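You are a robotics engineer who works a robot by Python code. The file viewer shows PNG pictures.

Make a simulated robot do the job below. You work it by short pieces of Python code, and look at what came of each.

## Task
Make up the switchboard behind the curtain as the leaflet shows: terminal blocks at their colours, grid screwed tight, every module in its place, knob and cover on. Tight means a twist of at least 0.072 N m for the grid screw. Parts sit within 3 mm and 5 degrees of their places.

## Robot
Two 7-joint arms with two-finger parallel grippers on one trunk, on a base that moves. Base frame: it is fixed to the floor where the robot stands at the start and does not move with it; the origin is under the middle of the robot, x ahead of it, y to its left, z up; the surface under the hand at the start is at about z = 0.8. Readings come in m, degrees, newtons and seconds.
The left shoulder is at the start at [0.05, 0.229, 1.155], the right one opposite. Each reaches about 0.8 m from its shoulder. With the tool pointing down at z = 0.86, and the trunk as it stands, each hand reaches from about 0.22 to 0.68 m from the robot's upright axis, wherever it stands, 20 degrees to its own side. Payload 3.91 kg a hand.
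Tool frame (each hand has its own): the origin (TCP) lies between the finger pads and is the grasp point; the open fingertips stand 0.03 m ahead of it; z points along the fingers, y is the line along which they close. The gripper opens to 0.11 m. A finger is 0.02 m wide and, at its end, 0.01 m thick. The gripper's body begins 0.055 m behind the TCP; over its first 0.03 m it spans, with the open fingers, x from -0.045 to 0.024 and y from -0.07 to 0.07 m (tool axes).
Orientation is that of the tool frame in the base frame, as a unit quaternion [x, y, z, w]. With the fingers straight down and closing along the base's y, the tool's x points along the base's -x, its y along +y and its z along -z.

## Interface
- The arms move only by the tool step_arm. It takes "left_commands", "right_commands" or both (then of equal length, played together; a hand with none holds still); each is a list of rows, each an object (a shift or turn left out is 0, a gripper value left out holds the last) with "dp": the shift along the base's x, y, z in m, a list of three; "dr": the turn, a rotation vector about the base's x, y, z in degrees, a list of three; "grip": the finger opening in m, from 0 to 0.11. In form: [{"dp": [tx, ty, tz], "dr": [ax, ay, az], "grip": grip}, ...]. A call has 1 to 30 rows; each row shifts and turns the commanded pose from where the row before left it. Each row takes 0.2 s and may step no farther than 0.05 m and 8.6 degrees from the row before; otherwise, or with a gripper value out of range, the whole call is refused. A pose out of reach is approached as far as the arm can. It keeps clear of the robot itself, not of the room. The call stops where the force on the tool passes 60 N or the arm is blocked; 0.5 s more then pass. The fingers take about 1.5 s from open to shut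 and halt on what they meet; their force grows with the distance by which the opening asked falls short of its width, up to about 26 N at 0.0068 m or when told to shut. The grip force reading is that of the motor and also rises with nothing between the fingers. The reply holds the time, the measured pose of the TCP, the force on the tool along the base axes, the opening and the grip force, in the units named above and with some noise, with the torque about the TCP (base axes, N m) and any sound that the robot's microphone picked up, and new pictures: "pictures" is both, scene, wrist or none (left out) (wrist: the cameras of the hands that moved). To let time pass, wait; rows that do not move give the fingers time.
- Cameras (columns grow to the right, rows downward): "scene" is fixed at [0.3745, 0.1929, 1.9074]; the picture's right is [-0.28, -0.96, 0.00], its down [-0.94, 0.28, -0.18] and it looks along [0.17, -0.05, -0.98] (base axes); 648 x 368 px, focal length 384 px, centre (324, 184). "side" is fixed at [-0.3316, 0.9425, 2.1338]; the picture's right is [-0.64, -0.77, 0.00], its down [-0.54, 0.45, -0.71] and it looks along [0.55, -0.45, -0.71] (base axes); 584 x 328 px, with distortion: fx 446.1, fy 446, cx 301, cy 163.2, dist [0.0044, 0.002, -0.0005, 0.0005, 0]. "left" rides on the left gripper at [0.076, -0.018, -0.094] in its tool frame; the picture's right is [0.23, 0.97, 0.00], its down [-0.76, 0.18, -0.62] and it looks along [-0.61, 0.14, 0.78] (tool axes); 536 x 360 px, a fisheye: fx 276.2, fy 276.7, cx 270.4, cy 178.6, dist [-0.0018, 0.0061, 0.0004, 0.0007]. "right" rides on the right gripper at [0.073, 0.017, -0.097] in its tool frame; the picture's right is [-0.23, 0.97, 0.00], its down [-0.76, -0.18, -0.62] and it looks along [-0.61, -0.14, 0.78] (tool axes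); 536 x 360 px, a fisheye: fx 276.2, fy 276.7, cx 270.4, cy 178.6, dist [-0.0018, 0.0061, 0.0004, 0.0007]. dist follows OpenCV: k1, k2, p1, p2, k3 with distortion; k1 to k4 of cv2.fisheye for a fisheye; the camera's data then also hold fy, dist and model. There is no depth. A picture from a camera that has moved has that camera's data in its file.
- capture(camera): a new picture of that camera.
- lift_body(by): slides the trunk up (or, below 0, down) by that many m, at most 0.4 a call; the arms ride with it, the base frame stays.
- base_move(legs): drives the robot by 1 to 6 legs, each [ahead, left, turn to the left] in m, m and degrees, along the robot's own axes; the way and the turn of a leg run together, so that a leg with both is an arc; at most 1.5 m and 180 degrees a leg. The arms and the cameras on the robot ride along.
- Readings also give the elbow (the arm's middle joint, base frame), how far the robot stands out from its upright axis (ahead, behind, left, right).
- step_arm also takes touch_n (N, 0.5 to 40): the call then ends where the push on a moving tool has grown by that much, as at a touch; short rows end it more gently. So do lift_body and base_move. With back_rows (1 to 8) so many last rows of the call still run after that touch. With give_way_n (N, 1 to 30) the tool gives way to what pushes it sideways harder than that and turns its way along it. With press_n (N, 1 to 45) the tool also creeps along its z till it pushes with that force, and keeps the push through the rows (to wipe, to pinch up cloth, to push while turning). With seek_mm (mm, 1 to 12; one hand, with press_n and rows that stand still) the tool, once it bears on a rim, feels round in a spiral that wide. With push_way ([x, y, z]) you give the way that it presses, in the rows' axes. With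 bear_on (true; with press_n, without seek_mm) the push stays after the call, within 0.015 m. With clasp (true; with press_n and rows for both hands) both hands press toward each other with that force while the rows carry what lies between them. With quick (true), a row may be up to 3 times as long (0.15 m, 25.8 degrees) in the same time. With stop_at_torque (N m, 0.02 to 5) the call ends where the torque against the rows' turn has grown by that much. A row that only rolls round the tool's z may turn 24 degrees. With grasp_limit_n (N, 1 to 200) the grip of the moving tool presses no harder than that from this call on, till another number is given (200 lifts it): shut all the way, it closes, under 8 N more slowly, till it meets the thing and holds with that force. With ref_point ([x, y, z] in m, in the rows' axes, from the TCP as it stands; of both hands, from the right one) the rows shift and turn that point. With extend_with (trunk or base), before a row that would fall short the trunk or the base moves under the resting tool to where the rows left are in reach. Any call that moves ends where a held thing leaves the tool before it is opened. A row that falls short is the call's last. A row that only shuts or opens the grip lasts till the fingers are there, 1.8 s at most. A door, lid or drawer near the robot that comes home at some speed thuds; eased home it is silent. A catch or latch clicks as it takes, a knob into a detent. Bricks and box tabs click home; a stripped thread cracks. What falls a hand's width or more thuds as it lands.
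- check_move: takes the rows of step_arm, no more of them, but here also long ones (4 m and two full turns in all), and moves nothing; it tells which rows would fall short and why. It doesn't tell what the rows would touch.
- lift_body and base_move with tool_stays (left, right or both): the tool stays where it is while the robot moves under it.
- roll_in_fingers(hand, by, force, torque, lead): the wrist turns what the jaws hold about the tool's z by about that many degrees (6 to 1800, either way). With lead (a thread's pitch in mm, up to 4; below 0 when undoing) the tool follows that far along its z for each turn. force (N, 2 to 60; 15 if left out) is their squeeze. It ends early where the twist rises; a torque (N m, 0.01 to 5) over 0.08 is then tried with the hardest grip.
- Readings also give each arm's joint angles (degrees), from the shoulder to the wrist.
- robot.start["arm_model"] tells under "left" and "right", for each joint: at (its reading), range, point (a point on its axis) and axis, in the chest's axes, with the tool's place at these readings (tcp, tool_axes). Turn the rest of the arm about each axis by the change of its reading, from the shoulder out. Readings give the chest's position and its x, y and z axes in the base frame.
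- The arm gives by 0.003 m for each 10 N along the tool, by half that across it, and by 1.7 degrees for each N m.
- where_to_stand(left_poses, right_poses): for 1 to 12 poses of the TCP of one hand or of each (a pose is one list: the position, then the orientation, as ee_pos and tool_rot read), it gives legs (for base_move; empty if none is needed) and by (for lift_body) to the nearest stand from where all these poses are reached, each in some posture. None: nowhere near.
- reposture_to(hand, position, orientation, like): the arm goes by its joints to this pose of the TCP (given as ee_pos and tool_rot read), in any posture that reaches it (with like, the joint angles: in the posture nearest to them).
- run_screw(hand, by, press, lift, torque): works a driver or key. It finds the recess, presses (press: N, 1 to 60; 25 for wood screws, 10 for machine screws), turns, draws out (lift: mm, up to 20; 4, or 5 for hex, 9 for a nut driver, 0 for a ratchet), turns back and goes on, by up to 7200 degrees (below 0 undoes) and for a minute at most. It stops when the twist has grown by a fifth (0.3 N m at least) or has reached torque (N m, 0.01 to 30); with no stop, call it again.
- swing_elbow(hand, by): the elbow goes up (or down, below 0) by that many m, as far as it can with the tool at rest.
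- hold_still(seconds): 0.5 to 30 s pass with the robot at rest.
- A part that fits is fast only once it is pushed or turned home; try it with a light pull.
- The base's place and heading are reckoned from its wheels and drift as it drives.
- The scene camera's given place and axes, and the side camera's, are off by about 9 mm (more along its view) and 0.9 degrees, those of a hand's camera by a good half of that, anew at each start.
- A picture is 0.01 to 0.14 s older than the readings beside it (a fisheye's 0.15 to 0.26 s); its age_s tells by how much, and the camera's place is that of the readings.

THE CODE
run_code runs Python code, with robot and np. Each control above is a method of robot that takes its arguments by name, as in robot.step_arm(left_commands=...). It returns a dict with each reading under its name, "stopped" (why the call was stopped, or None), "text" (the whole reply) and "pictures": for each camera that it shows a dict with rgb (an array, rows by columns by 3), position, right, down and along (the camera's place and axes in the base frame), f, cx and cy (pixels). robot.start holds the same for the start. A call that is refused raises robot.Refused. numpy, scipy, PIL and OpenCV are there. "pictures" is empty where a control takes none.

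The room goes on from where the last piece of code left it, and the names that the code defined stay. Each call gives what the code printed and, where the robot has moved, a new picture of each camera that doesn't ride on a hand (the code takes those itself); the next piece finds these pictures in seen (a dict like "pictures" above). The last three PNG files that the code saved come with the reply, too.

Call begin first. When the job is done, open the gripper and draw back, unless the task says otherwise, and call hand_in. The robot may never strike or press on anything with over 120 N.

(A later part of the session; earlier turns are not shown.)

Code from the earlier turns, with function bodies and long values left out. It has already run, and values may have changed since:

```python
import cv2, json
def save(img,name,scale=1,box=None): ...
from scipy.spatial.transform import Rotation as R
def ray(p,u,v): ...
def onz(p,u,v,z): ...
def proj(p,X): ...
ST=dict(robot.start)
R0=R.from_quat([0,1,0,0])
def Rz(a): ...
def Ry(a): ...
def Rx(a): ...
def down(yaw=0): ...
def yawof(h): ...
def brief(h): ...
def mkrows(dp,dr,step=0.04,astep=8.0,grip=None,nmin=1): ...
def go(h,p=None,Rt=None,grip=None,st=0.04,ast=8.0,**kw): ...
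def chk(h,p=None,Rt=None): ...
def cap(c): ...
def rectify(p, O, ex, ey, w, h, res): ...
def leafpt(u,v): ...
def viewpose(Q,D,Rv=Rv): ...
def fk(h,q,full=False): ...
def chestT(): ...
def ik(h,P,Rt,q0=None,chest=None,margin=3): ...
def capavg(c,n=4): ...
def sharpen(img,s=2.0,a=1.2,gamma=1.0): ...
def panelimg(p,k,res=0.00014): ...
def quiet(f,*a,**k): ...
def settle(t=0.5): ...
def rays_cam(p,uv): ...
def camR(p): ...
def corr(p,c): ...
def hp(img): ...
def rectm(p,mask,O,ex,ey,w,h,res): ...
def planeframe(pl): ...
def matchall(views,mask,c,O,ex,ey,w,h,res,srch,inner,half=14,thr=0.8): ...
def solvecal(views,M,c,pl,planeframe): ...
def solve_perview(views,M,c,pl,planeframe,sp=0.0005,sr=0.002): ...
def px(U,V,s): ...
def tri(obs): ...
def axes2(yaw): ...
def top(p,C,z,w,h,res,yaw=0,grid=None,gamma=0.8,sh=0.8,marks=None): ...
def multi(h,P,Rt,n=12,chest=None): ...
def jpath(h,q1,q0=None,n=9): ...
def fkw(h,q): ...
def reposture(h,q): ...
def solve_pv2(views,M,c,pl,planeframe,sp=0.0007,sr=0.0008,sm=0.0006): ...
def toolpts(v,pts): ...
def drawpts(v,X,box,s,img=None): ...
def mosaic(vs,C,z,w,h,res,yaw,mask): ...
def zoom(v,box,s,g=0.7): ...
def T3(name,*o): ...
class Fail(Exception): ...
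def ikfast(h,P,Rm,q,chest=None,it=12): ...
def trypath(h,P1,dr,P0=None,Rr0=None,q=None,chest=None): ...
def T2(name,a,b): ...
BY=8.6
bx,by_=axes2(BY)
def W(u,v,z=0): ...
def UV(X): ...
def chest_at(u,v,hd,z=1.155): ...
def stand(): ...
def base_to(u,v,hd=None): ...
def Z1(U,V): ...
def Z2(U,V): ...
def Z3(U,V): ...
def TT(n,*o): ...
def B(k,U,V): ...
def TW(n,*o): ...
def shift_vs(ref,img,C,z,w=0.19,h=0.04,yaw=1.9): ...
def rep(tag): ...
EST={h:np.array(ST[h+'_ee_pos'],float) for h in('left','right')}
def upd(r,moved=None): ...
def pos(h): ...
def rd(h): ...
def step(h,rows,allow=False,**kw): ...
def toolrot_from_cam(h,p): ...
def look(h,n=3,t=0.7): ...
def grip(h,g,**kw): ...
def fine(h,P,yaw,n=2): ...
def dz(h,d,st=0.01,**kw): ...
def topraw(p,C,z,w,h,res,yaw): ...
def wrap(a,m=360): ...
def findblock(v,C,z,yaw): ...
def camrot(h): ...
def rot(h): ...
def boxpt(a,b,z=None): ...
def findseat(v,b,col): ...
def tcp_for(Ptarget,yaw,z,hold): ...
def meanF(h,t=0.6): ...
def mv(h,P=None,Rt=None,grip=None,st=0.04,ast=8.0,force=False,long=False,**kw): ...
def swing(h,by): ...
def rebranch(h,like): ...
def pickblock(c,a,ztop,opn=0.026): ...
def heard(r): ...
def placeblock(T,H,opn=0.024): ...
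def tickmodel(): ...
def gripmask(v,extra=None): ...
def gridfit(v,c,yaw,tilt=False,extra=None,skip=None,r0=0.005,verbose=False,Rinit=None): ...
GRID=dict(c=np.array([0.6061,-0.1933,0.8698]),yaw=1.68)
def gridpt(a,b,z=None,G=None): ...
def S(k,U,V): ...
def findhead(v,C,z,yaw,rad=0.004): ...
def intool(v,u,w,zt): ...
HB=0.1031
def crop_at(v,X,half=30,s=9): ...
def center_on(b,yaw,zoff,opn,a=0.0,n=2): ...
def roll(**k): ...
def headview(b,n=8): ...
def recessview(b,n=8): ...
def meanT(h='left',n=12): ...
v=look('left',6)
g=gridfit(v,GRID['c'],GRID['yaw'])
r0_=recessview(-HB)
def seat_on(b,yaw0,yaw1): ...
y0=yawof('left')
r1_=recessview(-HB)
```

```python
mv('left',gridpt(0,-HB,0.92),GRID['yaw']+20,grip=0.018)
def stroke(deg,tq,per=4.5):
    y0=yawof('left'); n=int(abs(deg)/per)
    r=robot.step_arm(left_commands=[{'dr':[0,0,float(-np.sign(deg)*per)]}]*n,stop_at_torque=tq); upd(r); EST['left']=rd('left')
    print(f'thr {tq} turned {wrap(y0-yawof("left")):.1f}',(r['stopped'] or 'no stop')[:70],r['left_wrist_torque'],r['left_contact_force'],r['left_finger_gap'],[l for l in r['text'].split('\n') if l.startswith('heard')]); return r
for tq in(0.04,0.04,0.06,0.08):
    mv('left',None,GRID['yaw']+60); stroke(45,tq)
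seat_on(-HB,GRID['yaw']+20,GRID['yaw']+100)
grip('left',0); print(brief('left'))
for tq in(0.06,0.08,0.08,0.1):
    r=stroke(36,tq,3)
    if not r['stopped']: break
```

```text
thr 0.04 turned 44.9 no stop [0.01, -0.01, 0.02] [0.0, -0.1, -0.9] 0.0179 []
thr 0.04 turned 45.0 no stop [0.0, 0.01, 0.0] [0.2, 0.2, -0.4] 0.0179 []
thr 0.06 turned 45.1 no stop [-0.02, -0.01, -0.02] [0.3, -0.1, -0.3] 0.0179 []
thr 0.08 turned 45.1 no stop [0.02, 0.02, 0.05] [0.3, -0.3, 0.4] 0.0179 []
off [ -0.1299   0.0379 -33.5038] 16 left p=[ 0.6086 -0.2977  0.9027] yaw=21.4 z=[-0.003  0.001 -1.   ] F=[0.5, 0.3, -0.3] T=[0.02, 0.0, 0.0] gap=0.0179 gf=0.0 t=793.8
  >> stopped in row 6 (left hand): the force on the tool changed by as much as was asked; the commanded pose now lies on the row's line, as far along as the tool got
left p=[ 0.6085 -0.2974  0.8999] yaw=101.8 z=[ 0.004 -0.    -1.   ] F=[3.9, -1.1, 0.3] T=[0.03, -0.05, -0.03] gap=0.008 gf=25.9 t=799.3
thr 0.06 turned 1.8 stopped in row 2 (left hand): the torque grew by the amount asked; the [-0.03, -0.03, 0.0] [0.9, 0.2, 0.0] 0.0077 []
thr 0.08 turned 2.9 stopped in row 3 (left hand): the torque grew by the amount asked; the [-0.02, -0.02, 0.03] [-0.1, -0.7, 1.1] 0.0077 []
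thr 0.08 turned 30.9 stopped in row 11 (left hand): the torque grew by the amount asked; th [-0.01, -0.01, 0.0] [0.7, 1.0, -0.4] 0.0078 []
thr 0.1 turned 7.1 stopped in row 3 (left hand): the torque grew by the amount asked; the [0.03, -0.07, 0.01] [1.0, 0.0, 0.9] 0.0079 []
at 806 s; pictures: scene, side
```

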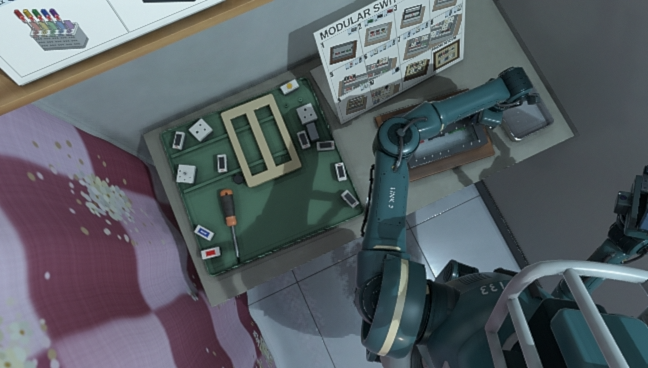

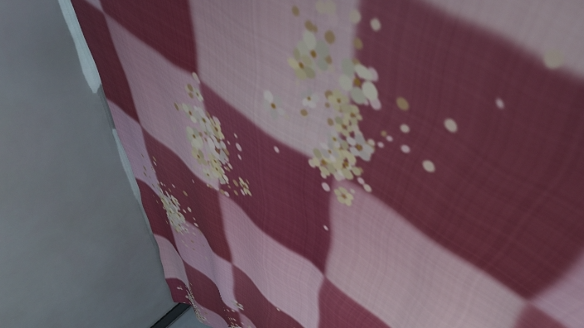

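```python
def crossangle(img):
    g=cv2.cvtColor(img,cv2.COLOR_RGB2GRAY).astype(float); H=g.shape[0]; yy,xx=np.mgrid[:H,:H]; best=None
    # centre from the bright ring, then the 4-fold harmonic inside it
    for cy in range(H//2-35,H//2+36,3):
        for cx in range(H//2-35,H//2+36,3):
            th=np.linspace(0,2*np.pi,36,endpoint=False)
            f=lambda r: g[np.round(cy+r*np.sin(th)).astype(int),np.round(cx+r*np.cos(th)).astype(int)]
            s=np.median(f(80)-f(112))+np.median(f(80)-f(50))
            if best is None or s>best[0]: best=(s,cx,cy)
    _,cx,cy=best; r=np.hypot(xx-cx,yy-cy); th=np.arctan2(yy-cy,xx-cx); m=(r>25)&(r<58)
    z=((g[m]-g[m].mean())*np.exp(4j*th[m])).mean(); return round(np.degrees(np.angle(z))/4%90,1),round(abs(z),1)
def recessview(b,n=8):
    mv('left',gridpt(0.045,b,0.912),GRID['yaw'],st=0.02,grip=0.05); x=look('left',n)
    g=gridfit(x,GRID['c'],GRID['yaw']); hole=gridpt(0,b,G=g)
    im=top(x,hole,hole[2]+0.004,0.015,0.015,0.00004,GRID['yaw'],gamma=0.6,sh=1.5); print('cross (clockwise +)',crossangle(im)); return im
grip('left',0.018); dz('left',0.012,st=0.006); ims=[recessview(-HB)]
for k in range(2):
    mv('left',gridpt(0,-HB,0.92),GRID['yaw']+20,grip=0.018)
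    seat_on(-HB,GRID['yaw']+20,GRID['yaw']+60+40*k); grip('left',0); print(meanF('left'))
    for j in range(2): stroke(30,0.10,2)
    grip('left',0.018); dz('left',0.012,st=0.006); ims.append(recessview(-HB))
save(np.hstack(ims),'a.png')
```

```text
cross (clockwise +) (np.float64(42.1), np.float64(7.8))
off [ -0.1587   0.6654 -32.5304] 16 left p=[ 0.6095 -0.2975  0.9026] yaw=21.6 z=[-0.004  0.004 -1.   ] F=[-1.2, 0.0, 0.2] T=[0.02, -0.01, 0.01] gap=0.0179 gf=0.0 t=815.3
  >> stopped in row 5 (left hand): the force on the tool changed by as much as was asked; the commanded pose now lies on the row's line, as far along as the tool got
[ 1.94 -1.47  0.19]
thr 0.1 turned 7.8 stopped in row 6 (left hand): the torque grew by the amount asked; the [-0.01, -0.01, -0.02] [0.2, 0.4, 0.1] 0.0079 []
thr 0.1 turned 30.0 no stop [-0.04, -0.04, 0.05] [0.6, 0.1, -0.3] 0.0079 []
cross (clockwise +) (np.float64(55.4), np.float64(10.6))
off [  0.9825   0.0459 -32.8539] 15 left p=[ 0.6082 -0.2971  0.9026] yaw=21.8 z=[ 0.    -0.001 -1.   ] F=[-0.4, -0.1, -1.1] T=[0.03, -0.02, 0.02] gap=0.018 gf=0.0 t=835.2
  >> stopped in row 5 (left hand): the force on the tool changed by as much as was asked; the commanded pose now lies on the row's line, as far along as the tool got
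[ 1.23 -0.06  0.36]
thr 0.1 turned 2.6 stopped in row 3 (left hand): the torque grew by the amount asked; the [0.03, -0.05, -0.01] [0.6, 0.1, -0.4] 0.0077 []
thr 0.1 turned 2.1 stopped in row 3 (left hand): the torque grew by the amount asked; the [-0.03, 0.02, -0.08] [-0.1, 0.0, -0.4] 0.0077 []
cross (clockwise +) (np.float64(62.1), np.float64(4.8))
at 848 s; pictures: scene, side, a.png
```

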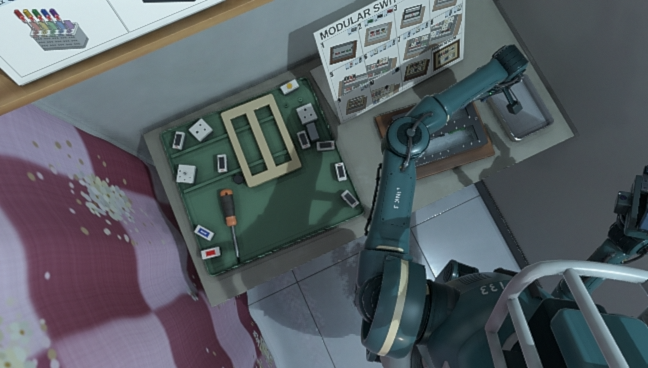

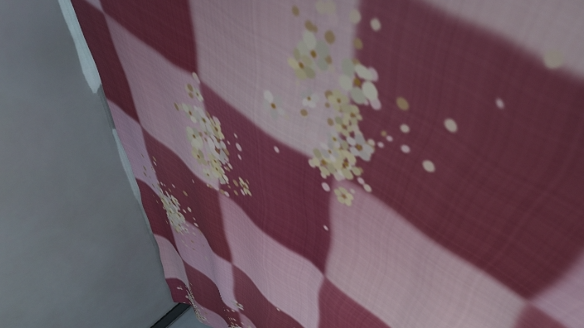

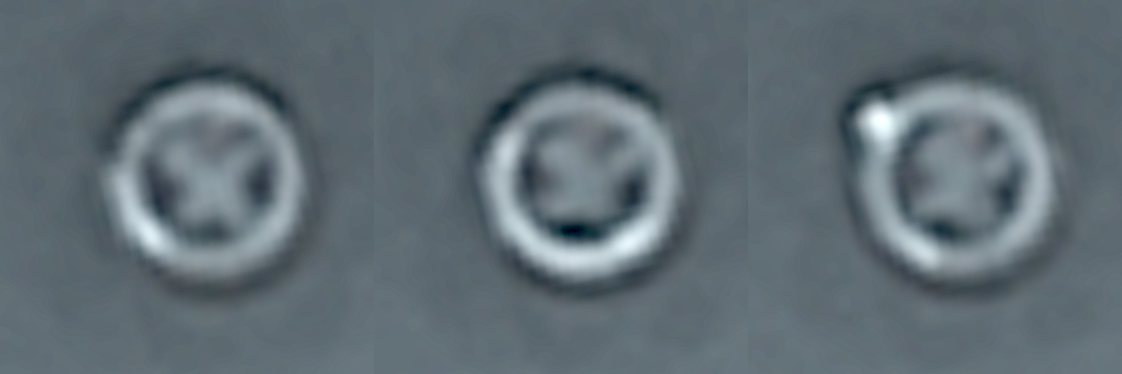

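```python
mv('left',gridpt(0,-HB,0.93),GRID['yaw']); mv('left',gridpt(-0.02,HB,0.93),GRID['yaw'])
h0=headview(HB)
mv('left',gridpt(0,HB,0.925),GRID['yaw']+20,grip=0.018)
seat_on(HB,GRID['yaw']+20,GRID['yaw']+130)
tot=0
for k in range(9):
    grip('left',0); y0=yawof('left'); r=stroke(120,0.05,6); tot+=wrap(y0-yawof('left'))
    grip('left',0.018)
    if r['stopped']: break
    mv('left',None,GRID['yaw']+130)
print('total',tot)
dz('left',0.012,st=0.006); h1=headview(HB); save(np.hstack([h0,h1]),'a.png')
```

```text
ratio 0.7914100827461348
off [  1.0248  -0.3361 -33.109 ] 17 left p=[ 0.602  -0.0908  0.9024] yaw=21.9 z=[ 0.001 -0.003 -1.   ] F=[0.0, 0.4, -0.2] T=[0.01, 0.0, -0.01] gap=0.0179 gf=0.1 t=857.3
  >> stopped in row 4 (left hand): the force on the tool changed by as much as was asked; the commanded pose now lies on the row's line, as far along as the tool got
thr 0.05 turned 60.2 stopped in row 12 (left hand): the torque grew by the amount asked; th [-0.02, -0.05, 0.02] [0.5, -0.9, 0.7] 0.008 []
total 60.19256454036625
ratio 0.7953991891879065
at 870 s; pictures: scene, side, a.png
```

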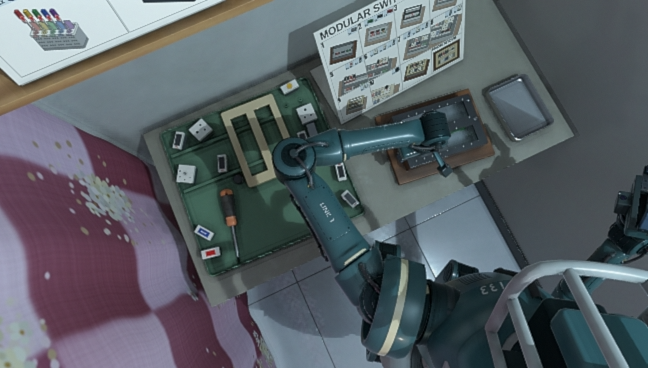

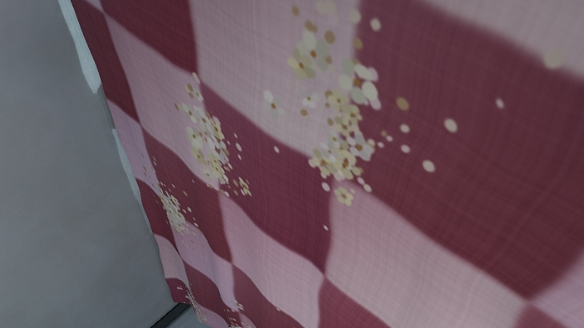

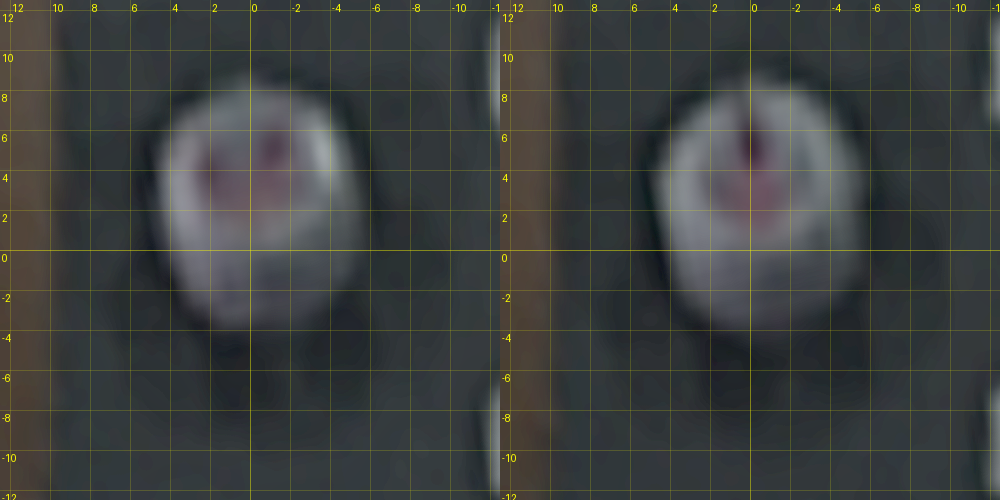

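```python
mv('left',gridpt(0,HB,0.925),GRID['yaw']+20,grip=0.018)
seat_on(HB,GRID['yaw']+20,GRID['yaw']+130); dz('left',0.0007)
tot=0; ys=GRID['yaw']+130
for k in range(12):
    if ST['left_finger_gap']>0.012: grip('left',0)
    y0=yawof('left'); left_=150-wrap(ys-y0-60)-60
    r=stroke(min(120,left_),0.05,6); tot+=wrap(y0-yawof('left'))
    if wrap(ys-yawof('left')-60)+60>115: grip('left',0.018); mv('left',None,ys)
print('total',tot)
grip('left',0.018); dz('left',0.012,st=0.006); h1=headview(HB); save(np.hstack([h0,h1]),'a.png')
```

```text
off [ -0.0739  -0.2889 -32.7983] 18 left p=[ 0.6036 -0.0906  0.9027] yaw=21.6 z=[-0.001  0.002 -1.   ] F=[-0.1, 0.8, 0.1] T=[-0.02, 0.03, 0.0] gap=0.0179 gf=0.1 t=875.9
  >> stopped in row 5 (left hand): the force on the tool changed by as much as was asked; the commanded pose now lies on the row's line, as far along as the tool got
thr 0.05 turned 120.1 no stop [-0.04, 0.05, -0.03] [-0.9, -2.3, 0.4] 0.0078 []
thr 0.05 turned 120.2 no stop [0.01, -0.02, 0.02] [2.5, -0.3, 0.4] 0.0079 []
thr 0.05 turned 120.2 no stop [-0.09, 0.02, 0.0] [-0.3, -3.3, 0.2] 0.0082 []
thr 0.05 turned 119.8 no stop [0.0, -0.06, -0.01] [0.5, -0.5, -2.7] 0.0077 []
thr 0.05 turned 120.2 no stop [-0.14, 0.04, 0.03] [-0.2, -2.4, -0.4] 0.0079 []
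thr 0.05 turned 120.1 no stop [-0.05, 0.02, 0.03] [-1.7, -3.5, 0.2] 0.0081 []
thr 0.05 turned 120.0 no stop [-0.04, 0.01, 0.0] [0.1, -0.3, -1.6] 0.0079 []
thr 0.05 turned 120.2 no stop [-0.07, -0.01, -0.04] [-0.7, -3.3, -0.1] 0.0083 []
thr 0.05 turned 65.2 stopped in row 12 (left hand): the torque grew by the amount asked; th [-0.04, 0.05, 0.0] [0.4, 0.6, 0.3] 0.0076 []
thr 0.05 turned 13.4 stopped in row 3 (left hand): the torque grew by the amount asked; the [-0.02, -0.01, -0.02] [0.4, 0.7, 0.9] 0.0078 []
thr 0.05 turned 2.9 stopped in row 2 (left hand): the torque grew by the amount asked; the [-0.03, 0.04, 0.0] [0.1, 1.0, 0.5] 0.0079 []
thr 0.05 turned 1.8 stopped in row 2 (left hand): the torque grew by the amount asked; the [0.03, 0.03, -0.01] [-0.5, 0.7, -1.2] 0.0079 []
total 1044.101664019259
ratio 0.7916807704497514
at 968 s; pictures: scene, side, a.png
```

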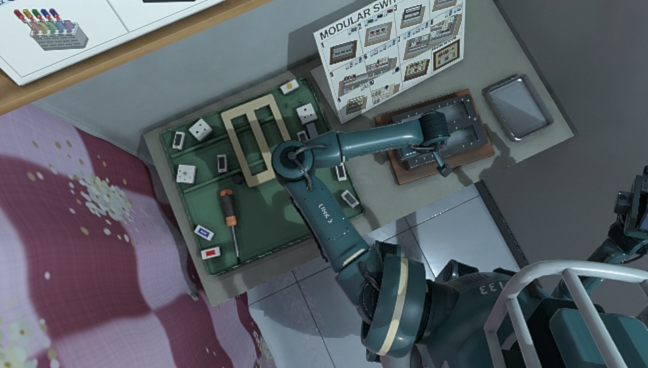

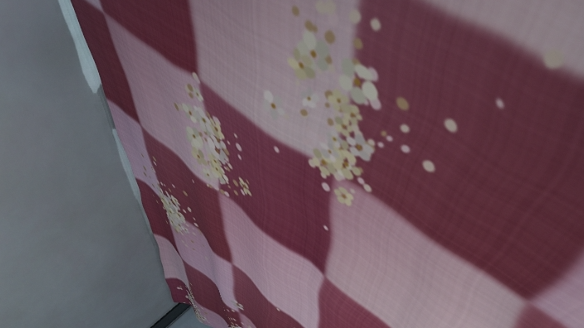

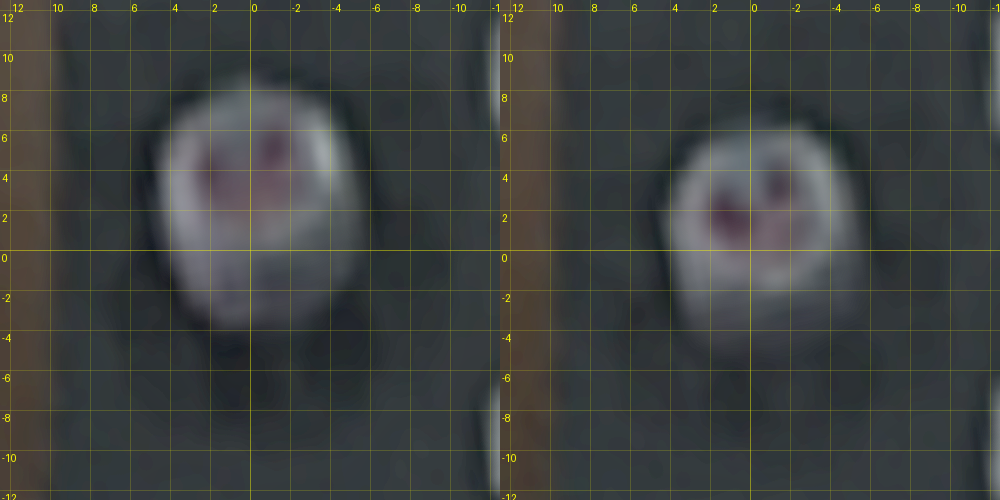

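```python
hL=h1
mv('left',gridpt(-0.03,0,0.93),GRID['yaw']); h0=headview(-HB)
mv('left',gridpt(0,-HB,0.925),GRID['yaw']+20,grip=0.018)
ys=GRID['yaw']+100
seat_on(-HB,GRID['yaw']+20,ys); dz('left',0.0009)
def runstrokes(ys,thr,nmax=12,nstop=4,per=6):
    tot=0; ns=0
    for k in range(nmax):
        if ST['left_finger_gap']>0.012: grip('left',0)
        y0=yawof('left'); done=wrap(ys-y0-60)+60
        r=stroke(min(120,30*per,150-done),thr,per); d=wrap(y0-yawof('left')); tot+=d
        ns=ns+1 if (r['stopped'] and d<15) else 0
        if ns>=nstop: break
        if wrap(ys-yawof('left')-60)+60>115: grip('left',0.018); mv('left',None,ys)
    print('total',tot); grip('left',0.018)
runstrokes(ys,0.05)
dz('left',0.012,st=0.006); h1=headview(-HB); save(np.hstack([h0,h1,hL]),'a.png')
```

```text
ratio 0.7698766115482439
off [  0.3396  -0.3506 -32.606 ] 15 left p=[ 0.6087 -0.2966  0.9021] yaw=21.7 z=[ 0.006 -0.002 -1.   ] F=[0.4, 0.2, -0.3] T=[0.01, -0.01, 0.04] gap=0.018 gf=0.0 t=978.1
  >> stopped in row 5 (left hand): the force on the tool changed by as much as was asked; the commanded pose now lies on the row's line, as far along as the tool got
thr 0.05 turned 1.8 stopped in row 2 (left hand): the torque grew by the amount asked; the [0.02, -0.01, 0.02] [0.4, 0.0, 0.6] 0.0074 []
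thr 0.05 turned 2.3 stopped in row 2 (left hand): the torque grew by the amount asked; the [0.0, 0.0, -0.01] [0.6, -0.2, -0.9] 0.0074 []
thr 0.05 turned 2.7 stopped in row 2 (left hand): the torque grew by the amount asked; the [0.0, 0.03, -0.02] [0.5, -0.2, 0.1] 0.0074 []
thr 0.05 turned 1.3 stopped in row 2 (left hand): the torque grew by the amount asked; the [0.01, 0.04, 0.03] [0.4, 0.2, -0.2] 0.0074 []
total 8.086659214137114
ratio 0.7904411962622357
at 992 s; pictures: scene, side, a.png
```

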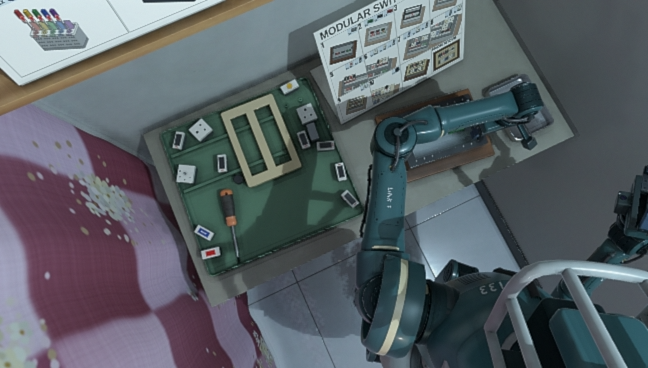

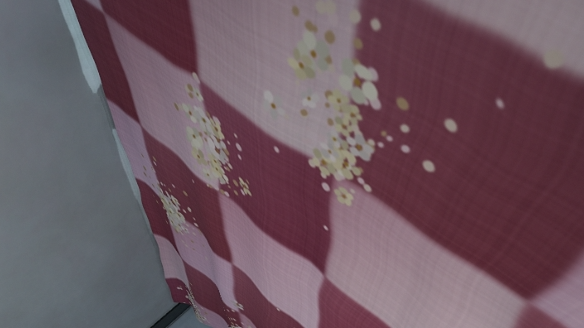

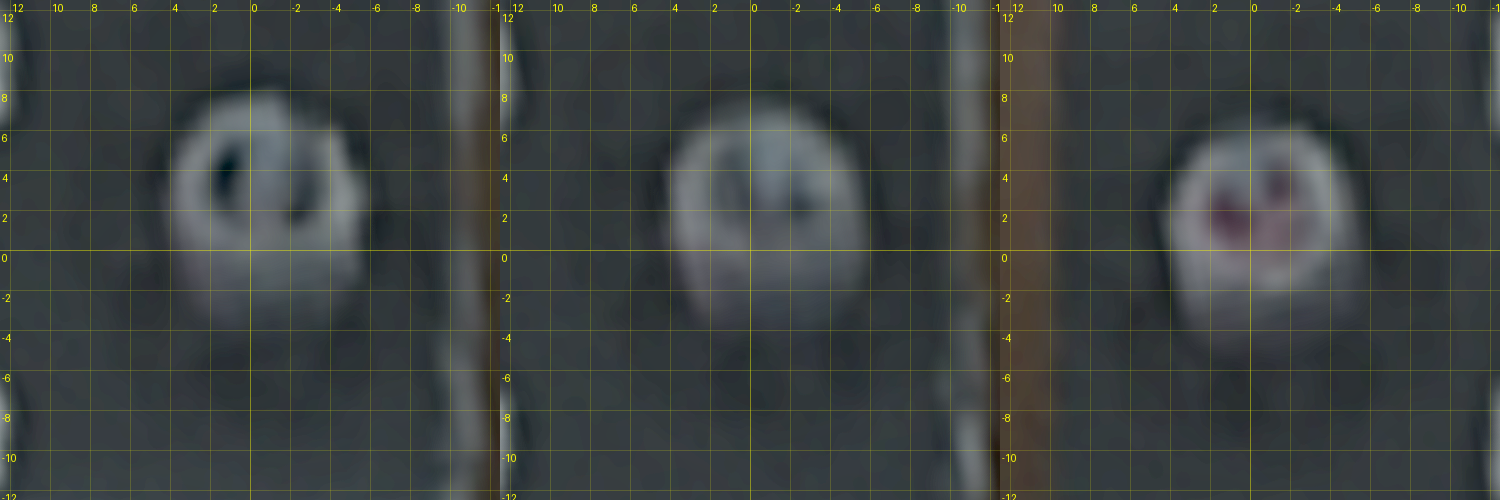

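```python
mv('left',gridpt(0,0,0.93),GRID['yaw']); i0=recessview(HB)
mv('left',gridpt(0,HB,0.925),GRID['yaw']+20,grip=0.018)
ys=GRID['yaw']+100
seat_on(HB,GRID['yaw']+20,ys); dz('left',0.0003)
runstrokes(ys,0.075,8,3,2)
dz('left',0.012,st=0.006); i1=recessview(HB)
mv('left',gridpt(0,HB,0.925),GRID['yaw']+20,grip=0.018)
seat_on(HB,GRID['yaw']+20,ys); dz('left',0.0003)
runstrokes(ys,0.10,8,3,2)
dz('left',0.012,st=0.006); i2=recessview(HB); save(np.hstack([i0,i1,i2]),'a.png')
```

```text
cross (clockwise +) (np.float64(21.6), np.float64(7.8))
off [  0.4666   0.1952 -32.7767] 16 left p=[ 0.604  -0.0902  0.9018] yaw=21.5 z=[ 0.004  0.002 -1.   ] F=[0.2, 0.0, -1.1] T=[-0.04, 0.01, 0.01] gap=0.0177 gf=0.0 t=1000.7
  >> stopped in row 5 (left hand): the force on the tool changed by as much as was asked; the commanded pose now lies on the row's line, as far along as the tool got
thr 0.075 turned 1.1 stopped in row 3 (left hand): the torque grew by the amount asked; the [0.0, 0.01, -0.01] [0.2, -1.0, -0.1] 0.0077 []
thr 0.075 turned 2.5 stopped in row 3 (left hand): the torque grew by the amount asked; the [0.06, -0.02, -0.03] [-0.9, 0.1, 2.5] 0.0077 []
thr 0.075 turned 4.0 stopped in row 3 (left hand): the torque grew by the amount asked; the [0.07, -0.04, 0.03] [-0.5, -0.2, 0.6] 0.0077 []
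total 7.59578569223126
cross (clockwise +) (np.float64(30.0), np.float64(13.8))
off [ -0.0301   0.3526 -32.9316] 17 left p=[ 0.6039 -0.0902  0.9025] yaw=21.6 z=[ 0.002  0.006 -1.   ] F=[0.2, -0.4, -0.2] T=[0.0, 0.0, -0.05] gap=0.0178 gf=0.0 t=1019.7
  >> stopped in row 4 (left hand): the force on the tool changed by as much as was asked; the commanded pose now lies on the row's line, as far along as the tool got
thr 0.1 turned 59.2 no stop [0.04, 0.11, 0.03] [-2.3, 0.2, 0.2] 0.008 []
thr 0.1 turned 60.3 no stop [0.02, 0.0, 0.06] [-0.1, 1.0, 0.8] 0.0074 []
thr 0.1 turned 59.9 no stop [-0.02, 0.05, 0.04] [-3.8, 0.5, 0.7] 0.0073 []
thr 0.1 turned 60.1 no stop [0.02, -0.01, 0.06] [0.5, -0.2, 0.3] 0.0072 []
thr 0.1 turned 60.0 no stop [0.0, 0.05, 0.03] [0.0, 0.5, -0.5] 0.0074 []
thr 0.1 turned 60.0 no stop [-0.04, 0.06, 0.06] [-0.7, -2.1, 0.7] 0.0075 []
thr 0.1 turned 59.9 no stop [0.0, -0.01, 0.05] [0.0, -0.7, 0.1] 0.0076 []
thr 0.1 turned 60.1 no stop [-0.03, -0.01, 0.03] [0.3, -0.3, -0.4] 0.0075 []
total 479.5696089448233
cross (clockwise +) (np.float64(88.9), np.float64(13.6))
at 1122 s; pictures: scene, side, a.png
```

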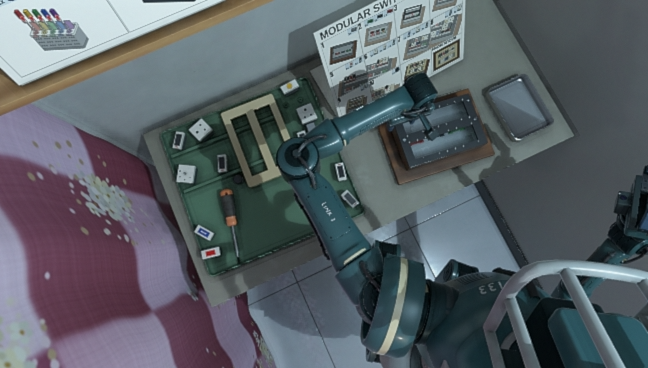

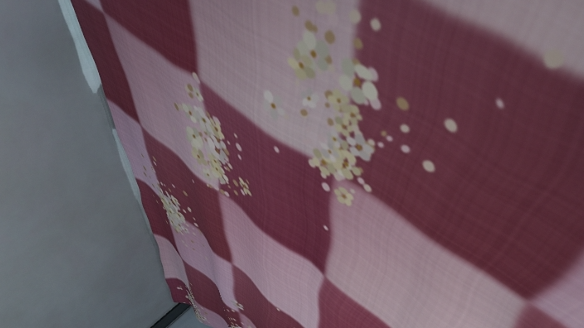

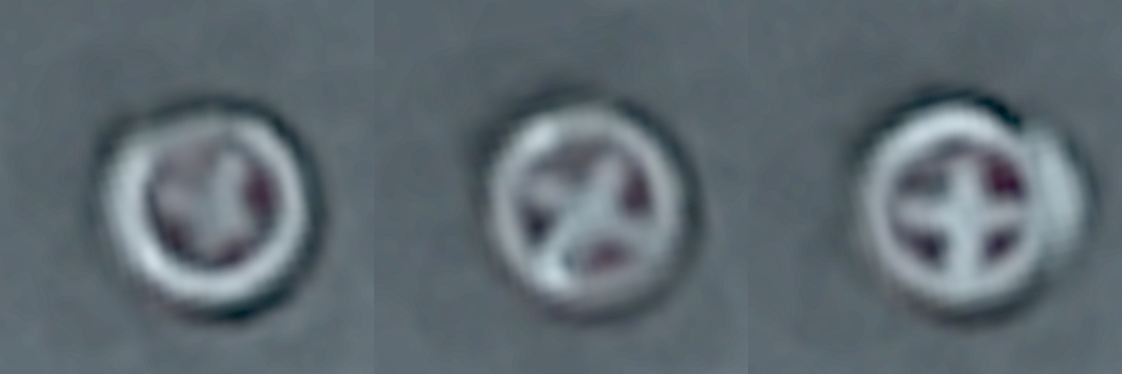

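```python
mv('left',gridpt(0.0,HB,0.97),GRID['yaw']+30,grip=0.11)
mv('left',W(0.62,0.1,0.98),BY+70)
DV=[]
for P,yw in((W(0.585,0.345,0.95),76),(W(0.56,0.345,0.97),166)):
    mv('left',P,BY+yw); DV.append(look('left',4)); print(ST['left_joint angles'],UV(ST['left_elbow']))
dc=W(0.585,0.338)
save(np.vstack([top(v,dc,0.820,0.24,0.07,0.00016,BY+76,grid=0.01) for v in DV]),'a.png')
```

```text
[83.7, 132.6, -91.0, 105.2, -87.4, 83.5, -91.8] [0.2879 0.3899 1.1736]
[80.9, 137.2, -87.1, 109.5, -84.6, 84.8, -1.5] [0.2639 0.3932 1.1841]
at 1131 s; pictures: scene, side, a.png
```

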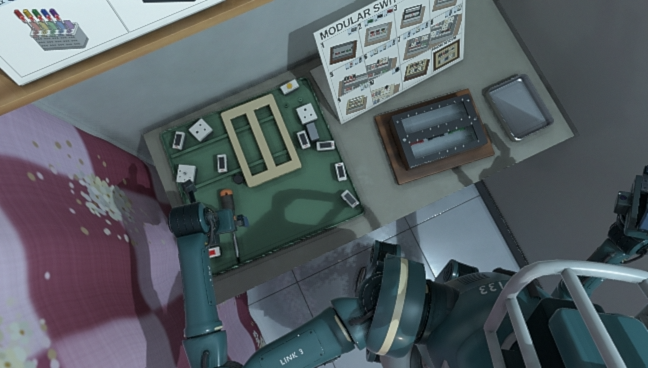

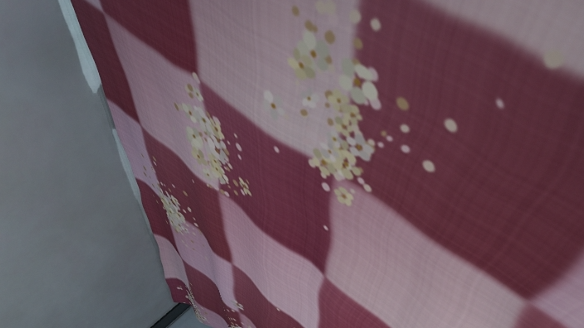

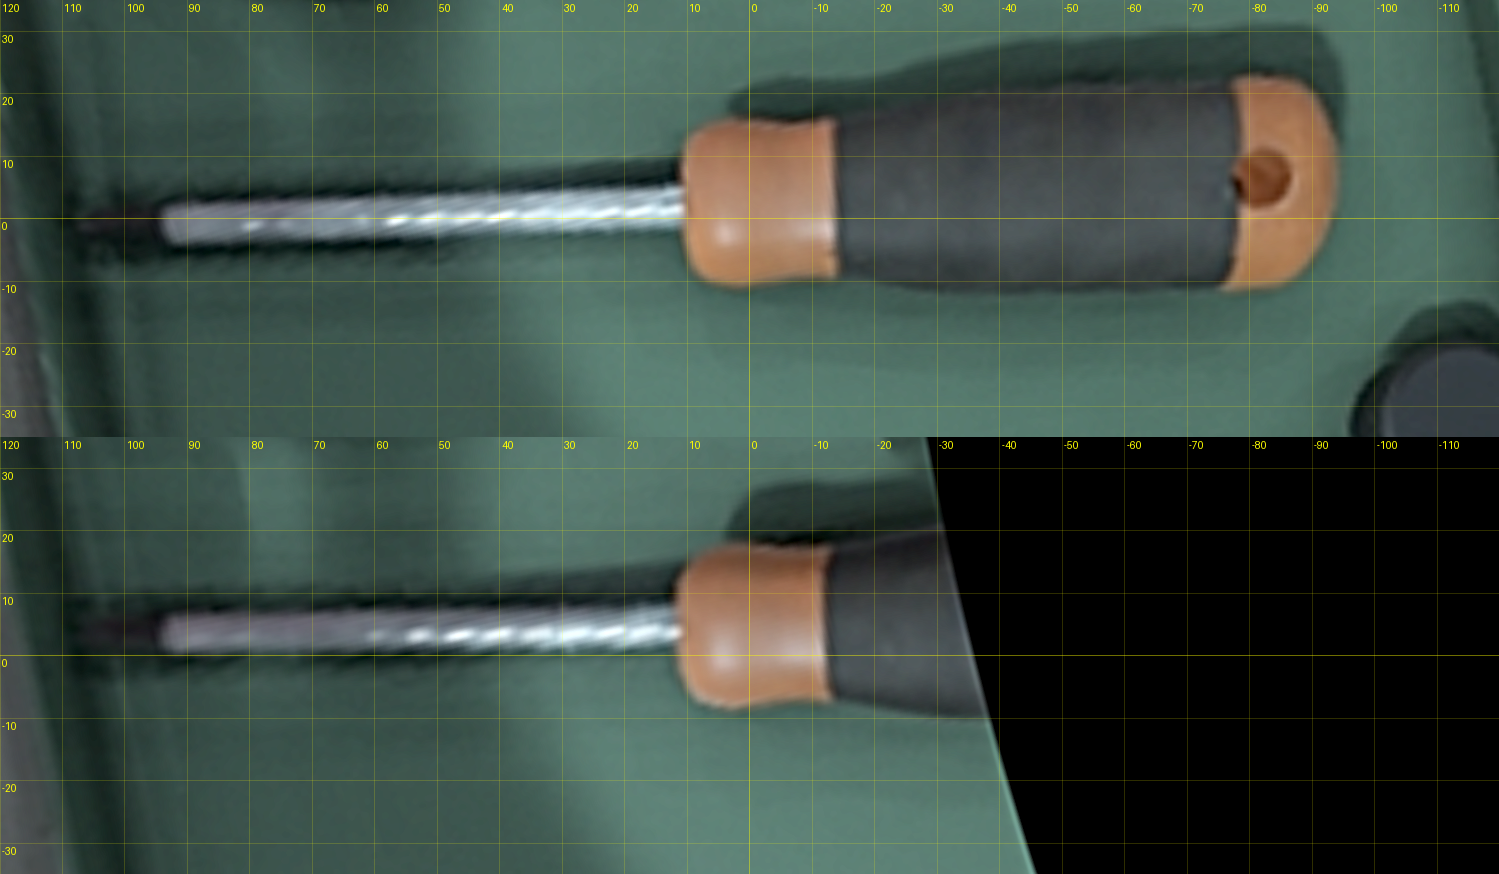

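```python
a1,a2=axes2(BY+76)
DRV=dict(butt=dc-0.093*a2+0.0063*a1+[0,0,0.820],yaw=BY+167.1); ddir=axes2(DRV['yaw'])[0]
DRV['grip']=DRV['butt']+0.060*ddir; DRV['grip'][2]=0.818
Rp=down(DRV['yaw'])*Ry(20); Ppick=DRV['grip']-Rp.apply([0,0,0.021]); print(UV(Ppick),Rp.apply([0,0,1]))
ch=chest_at(0.11,-0.09,-8)
def ikc(h,P,Rt,q0):
    q,err=ik(h,P,Rt,q0,ch); pts=fk(h,q,True)[2]@ch[1].T+ch[0]; print(h,np.round(q),round(err,1),'el',np.round(UV(pts[3]),2),'wr',np.round(UV(pts[5]),2)); return q
q=ikc('left',Ppick,Rp,[85,70,-85,90,-88,85,0])
Gh=W(0.50,0.0,1.04)
Rlh=down(BY+90)*Ry(20); q=ikc('left',Gh-Rlh.apply([0,0,0.021]),Rlh,q)
for rl in(0,45,90,135,180):
    Rrh=Rz(BY+90)*Ry(-90)*R0*Rz(rl); print(rl,'x',np.round(UV(Rrh.apply([1,0,0])),2),end=' '); qr=ikc('right',Gh-by_*0.047,Rrh,[60,30,-50,105,-70,60,-80])
for b in(HB,-HB): ikc('right',gridpt(0,b,1.07),down(-90),[95,30,-85,95,-85,95,-20])
```

```text
[0.6113 0.3366 0.8377] [ 0.3411 -0.0256 -0.9397]
left [ 71.  84. -95.  95. -98.  47.   9.] 0.0 el [0.28 0.43 1.14] wr [0.55 0.35 1.02]
left [ 97.  57. -81. 123. -74.  81. -15.] 0.0 el [0.41 0.35 1.18] wr [0.5  0.07 1.24]
0 x [-0. -0. -1.] right [  84.   30. -104.  106. -156.  -25. -127.] 0.0 el [ 0.38 -0.5   1.12] wr [ 0.5  -0.24  1.04]
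45 x [-0.71 -0.   -0.71] right [  92.   28. -113.  106. -138.  -29.  -96.] 0.0 el [ 0.39 -0.49  1.15] wr [ 0.5  -0.24  1.04]
90 x [-1. -0. -0.] right [  36.   18.  -45.  106.  -74.   49. -144.] 0.0 el [ 0.3  -0.43  0.92] wr [ 0.5  -0.24  1.04]
135 x [-0.71  0.    0.71] right [  41.   22.  -52.  106.  -67.   43. -102.] 0.0 el [ 0.31 -0.45  0.94] wr [ 0.5  -0.24  1.04]
180 x [-0.  0.  1.] right [ 44.  24. -55. 106. -64.  40. -59.] 0.0 el [ 0.32 -0.46  0.95] wr [ 0.5  -0.24  1.04]
right [ 99.  15. -84.  81. -82. 100. -22.] 0.0 el [ 0.42 -0.42  1.21] wr [ 0.58 -0.18  1.26]
right [ 99.  46. -83.  94. -83. 103. -40.] 0.0 el [ 0.32 -0.56  1.19] wr [ 0.56 -0.38  1.26]
at 1131 s; pictures: none, as the robot has not moved
```

```python
mv('left',W(0.60,0.2,1.0),BY+150); mv('left',W(0.55,-0.1,1.02),BY+130); print(UV(ST['left_elbow']))
base_to(0.10,-0.09,-8); print(UV(pos('left')),UV(ST['left_elbow']),UV(pos('right')))
mv('left',W(0.60,0.33,0.97),down(DRV['yaw'])); print(ST['left_joint angles'],UV(ST['left_elbow']))
v=look('left',4); i0=top(v,dc,0.820,0.24,0.07,0.00016,BY+76,grid=0.01)
mv('left',Ppick+[0,0,0.05],Rp,grip=0.055); print(ST['left_joint angles'],UV(ST['left_elbow']))
v=look('left',4); save(np.vstack([i0,top(v,dc,0.820,0.24,0.07,0.00016,BY+76,grid=0.01)]),'a.png'); save(zoom(v,(100,0,440,220),3),'b.png')
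```

```text
[0.5714 0.193  1.1352]
stand [ 0.1005 -0.0897 -7.6   ] None [] [0.467, 0.295, 0.569, 0.309]
[0.4983 0.1233 1.0199] [0.3632 0.3886 1.1367] [ 0.4427 -0.3021  1.2263]
[73.1, 75.4, -67.5, 89.1, -94.4, 96.0, 7.3] [0.3134 0.414  1.1333]
[58.7, 84.3, -71.5, 96.1, -96.8, 58.1, 7.3] [0.2667 0.4324 1.132 ]
at 1141 s; pictures: scene, side, a.png, b.png
```

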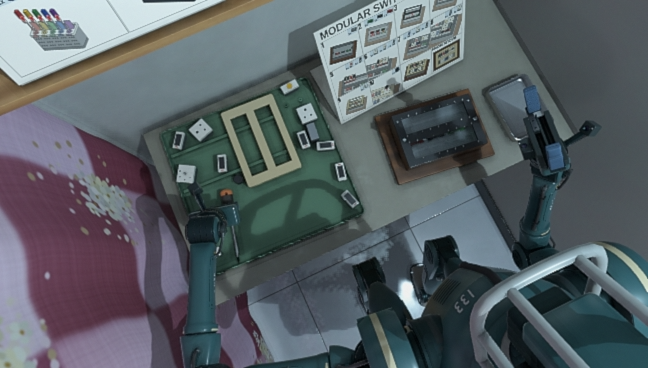

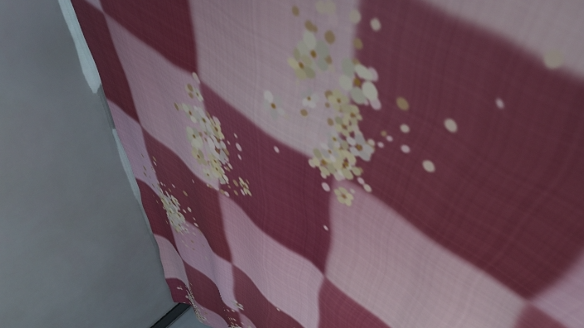

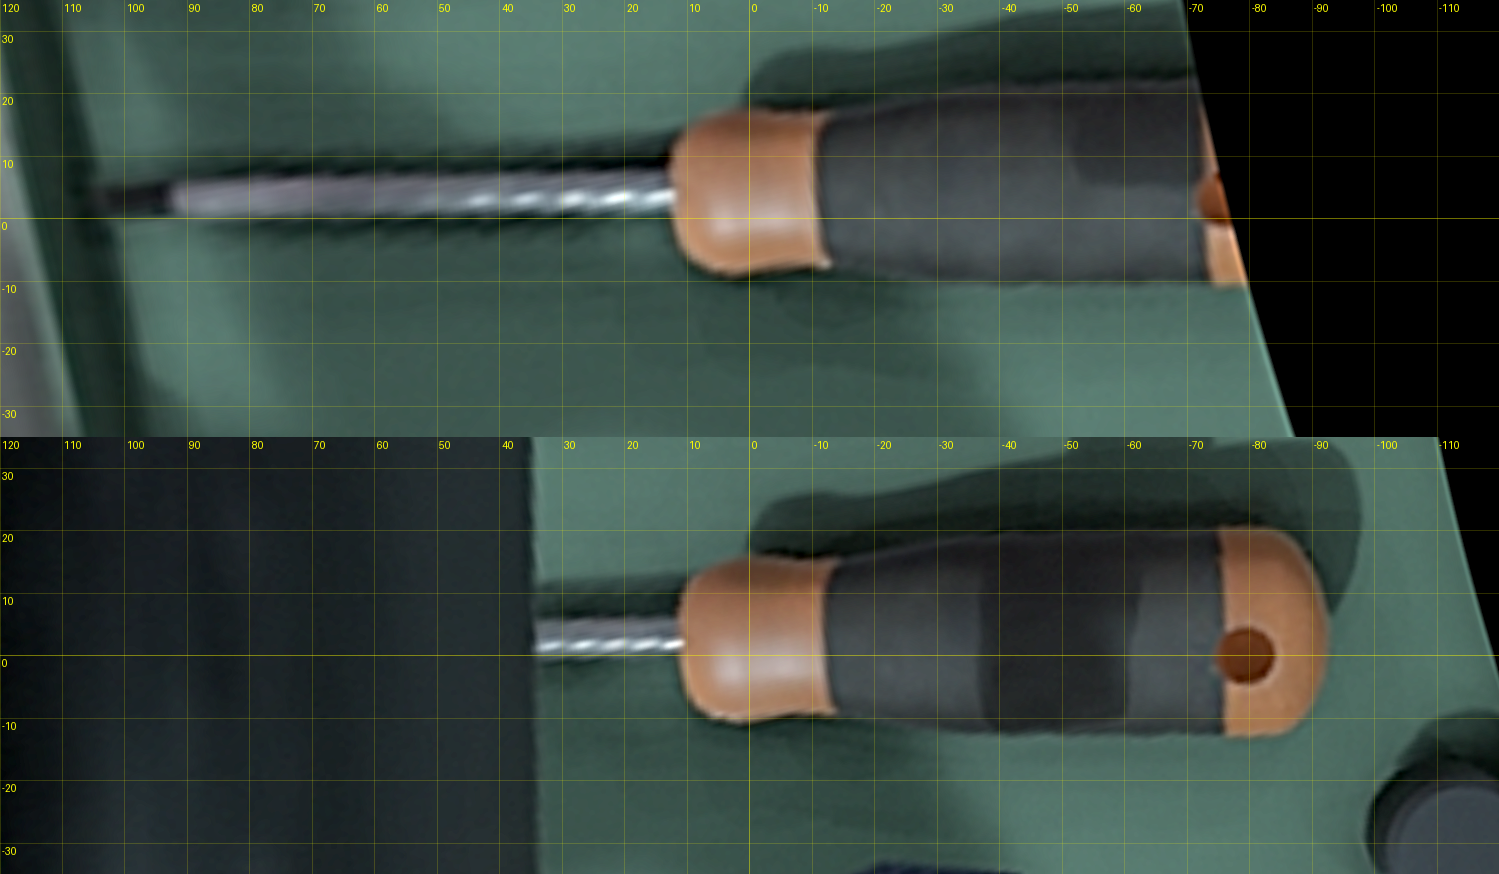

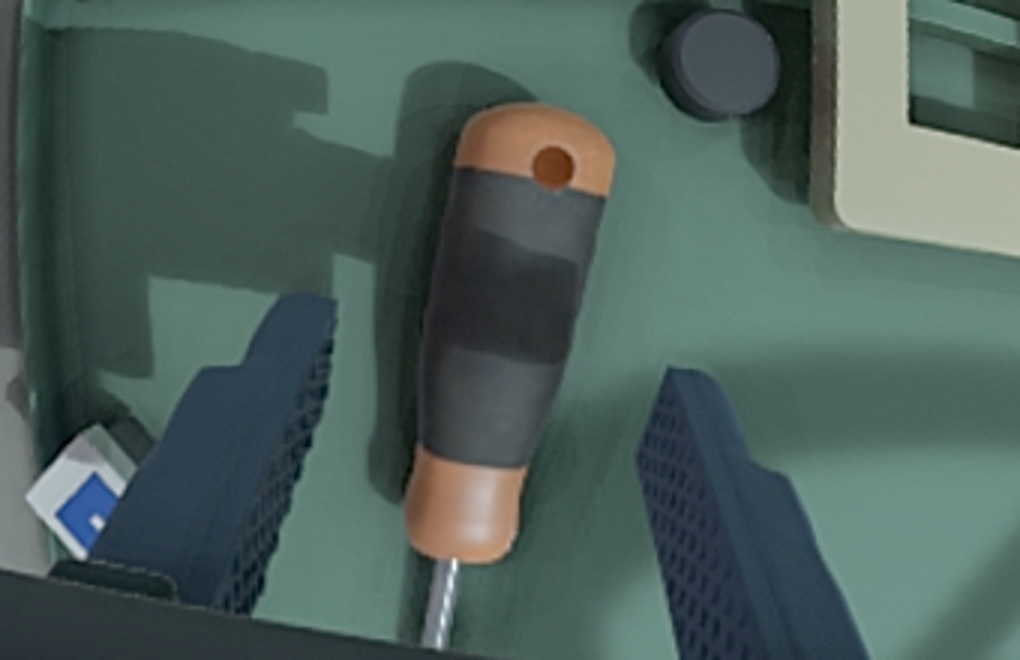

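```python
Ppick=Ppick-0.0018*a1
mv('left',Ppick+[0,0,0.012],Rp,st=0.015)
r=dz('left',-0.018,st=0.003,touch_n=2.5,allow=True); dz('left',0.001); print(brief('left'))
grip('left',0); print(brief('left')); DRV['tcp']=pos('left'); DRV['R']=rot('left')
va=look('left'); dz('left',0.03,st=0.006); vb=look('left'); print(brief('left'),meanF('left',1))
save(np.hstack([zoom(x,(170,0,370,220),3) for x in(va,vb)]),'a.png')
```

```text
>> stopped in row 6 (left hand): the force on the tool changed by as much as was asked; the commanded pose now lies on the row's line, as far along as the tool got
left p=[0.5545 0.4235 0.8364] yaw=175.5 z=[ 0.343 -0.031 -0.939] F=[-0.3, 1.1, -0.3] T=[-0.01, -0.03, -0.02] gap=0.0545 gf=0.2 t=1144.5
left p=[0.5545 0.4235 0.8364] yaw=176.0 z=[ 0.343 -0.03  -0.939] F=[0.3, 0.0, 0.2] T=[0.01, -0.01, 0.0] gap=0.0325 gf=26.1 t=1145.3
left p=[0.5545 0.4233 0.8665] yaw=176.1 z=[ 0.345 -0.028 -0.938] F=[0.0, -0.7, -0.6] T=[0.05, -0.01, 0.01] gap=0.0325 gf=25.8 t=1148.2 [ 0.08 -0.1  -0.86]
at 1149 s; pictures: scene, side, a.png
```

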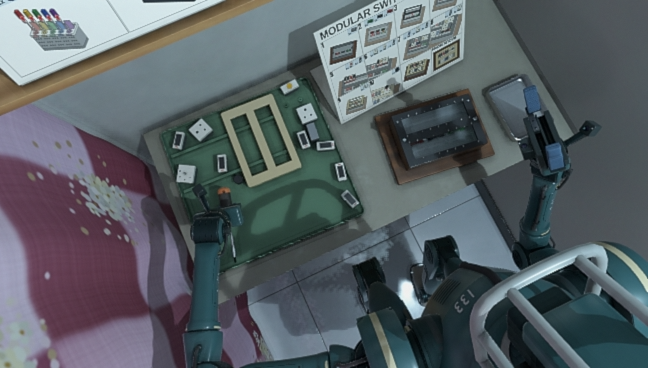

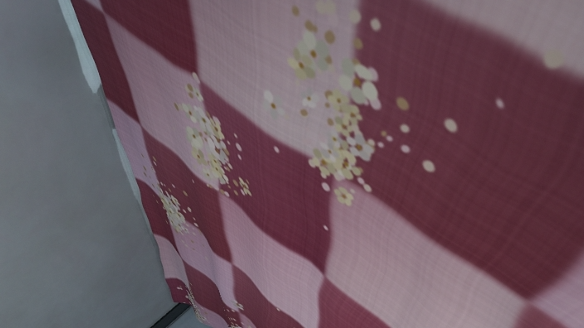

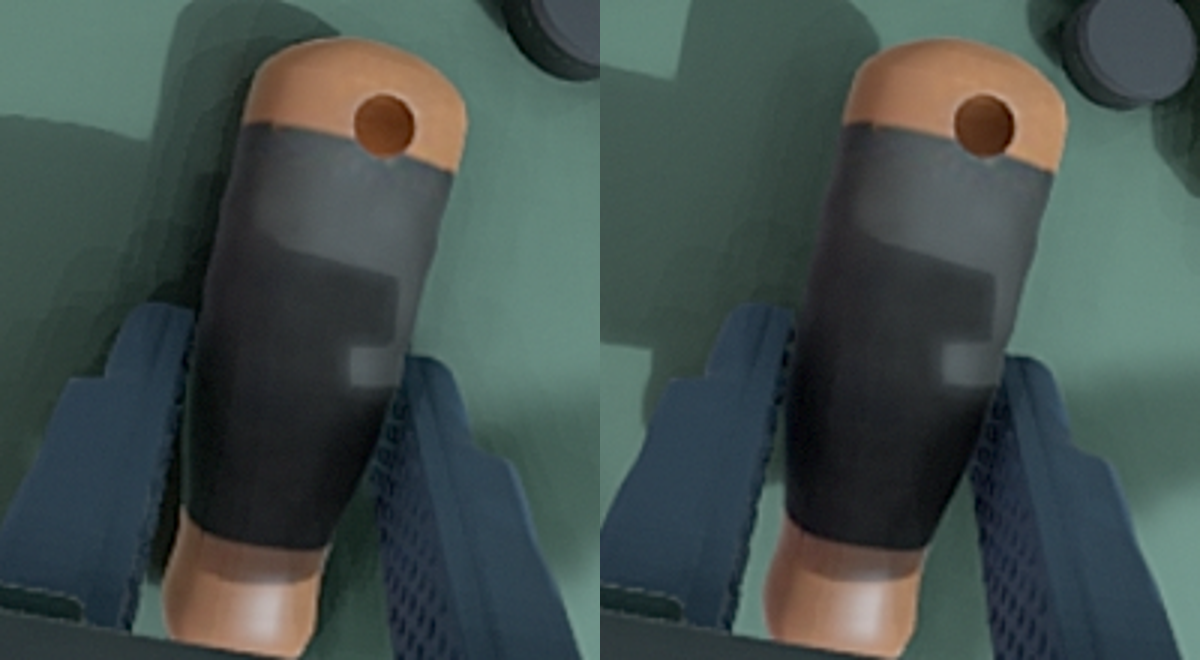

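```python
dz('left',0.10,st=0.02)
Rlh=down(BY+90)*Ry(20); Gh=W(0.50,0.02,1.04); Plh=Gh-Rlh.apply([0,0,0.018])
mv('left',W(0.55,0.2,1.03),down(BY+130)*Ry(20),st=0.03,ast=6); mv('left',Plh,Rlh,st=0.03,ast=6); fine('left',Plh,Rlh); print(brief('left'),ST['left_joint angles'])
def Rr_(rl): return Rz(BY+90)*Ry(-90)*R0*Rz(rl)
print(chk('right',Gh-by_*0.16,Rr_(100)))
mv('right',W(0.47,-0.22,1.13),R.from_rotvec(0.5*(Rr_(100)*rot('right').inv()).as_rotvec())*rot('right')); print(ST['right_joint angles'],UV(ST['right_elbow']))
mv('right',Gh-by_*0.15,Rr_(100)); print(ST['right_joint angles'],UV(ST['right_elbow']))
vr=look('right',4); save(zoom(vr,(100,0,480,260),3),'a.png')
```

```text
left p=[0.4903 0.1006 1.0569] yaw=98.5 z=[ 0.056 -0.334 -0.941] F=[-1.3, -0.4, -0.2] T=[-0.04, -0.02, -0.01] gap=0.0325 gf=26.4 t=1155.3 [77.1, 55.0, -58.1, 121.8, -79.6, 92.7, -15.7]
every row is in reach
[14.8, 0.3, 1.0, 111.4, -56.3, 74.8, -97.3] [ 0.2148 -0.3333  0.8574]
[22.3, 4.2, -12.4, 107.0, -84.9, 82.8, -132.3] [ 0.2509 -0.3569  0.8739]
at 1160 s; pictures: scene, side, a.png
```

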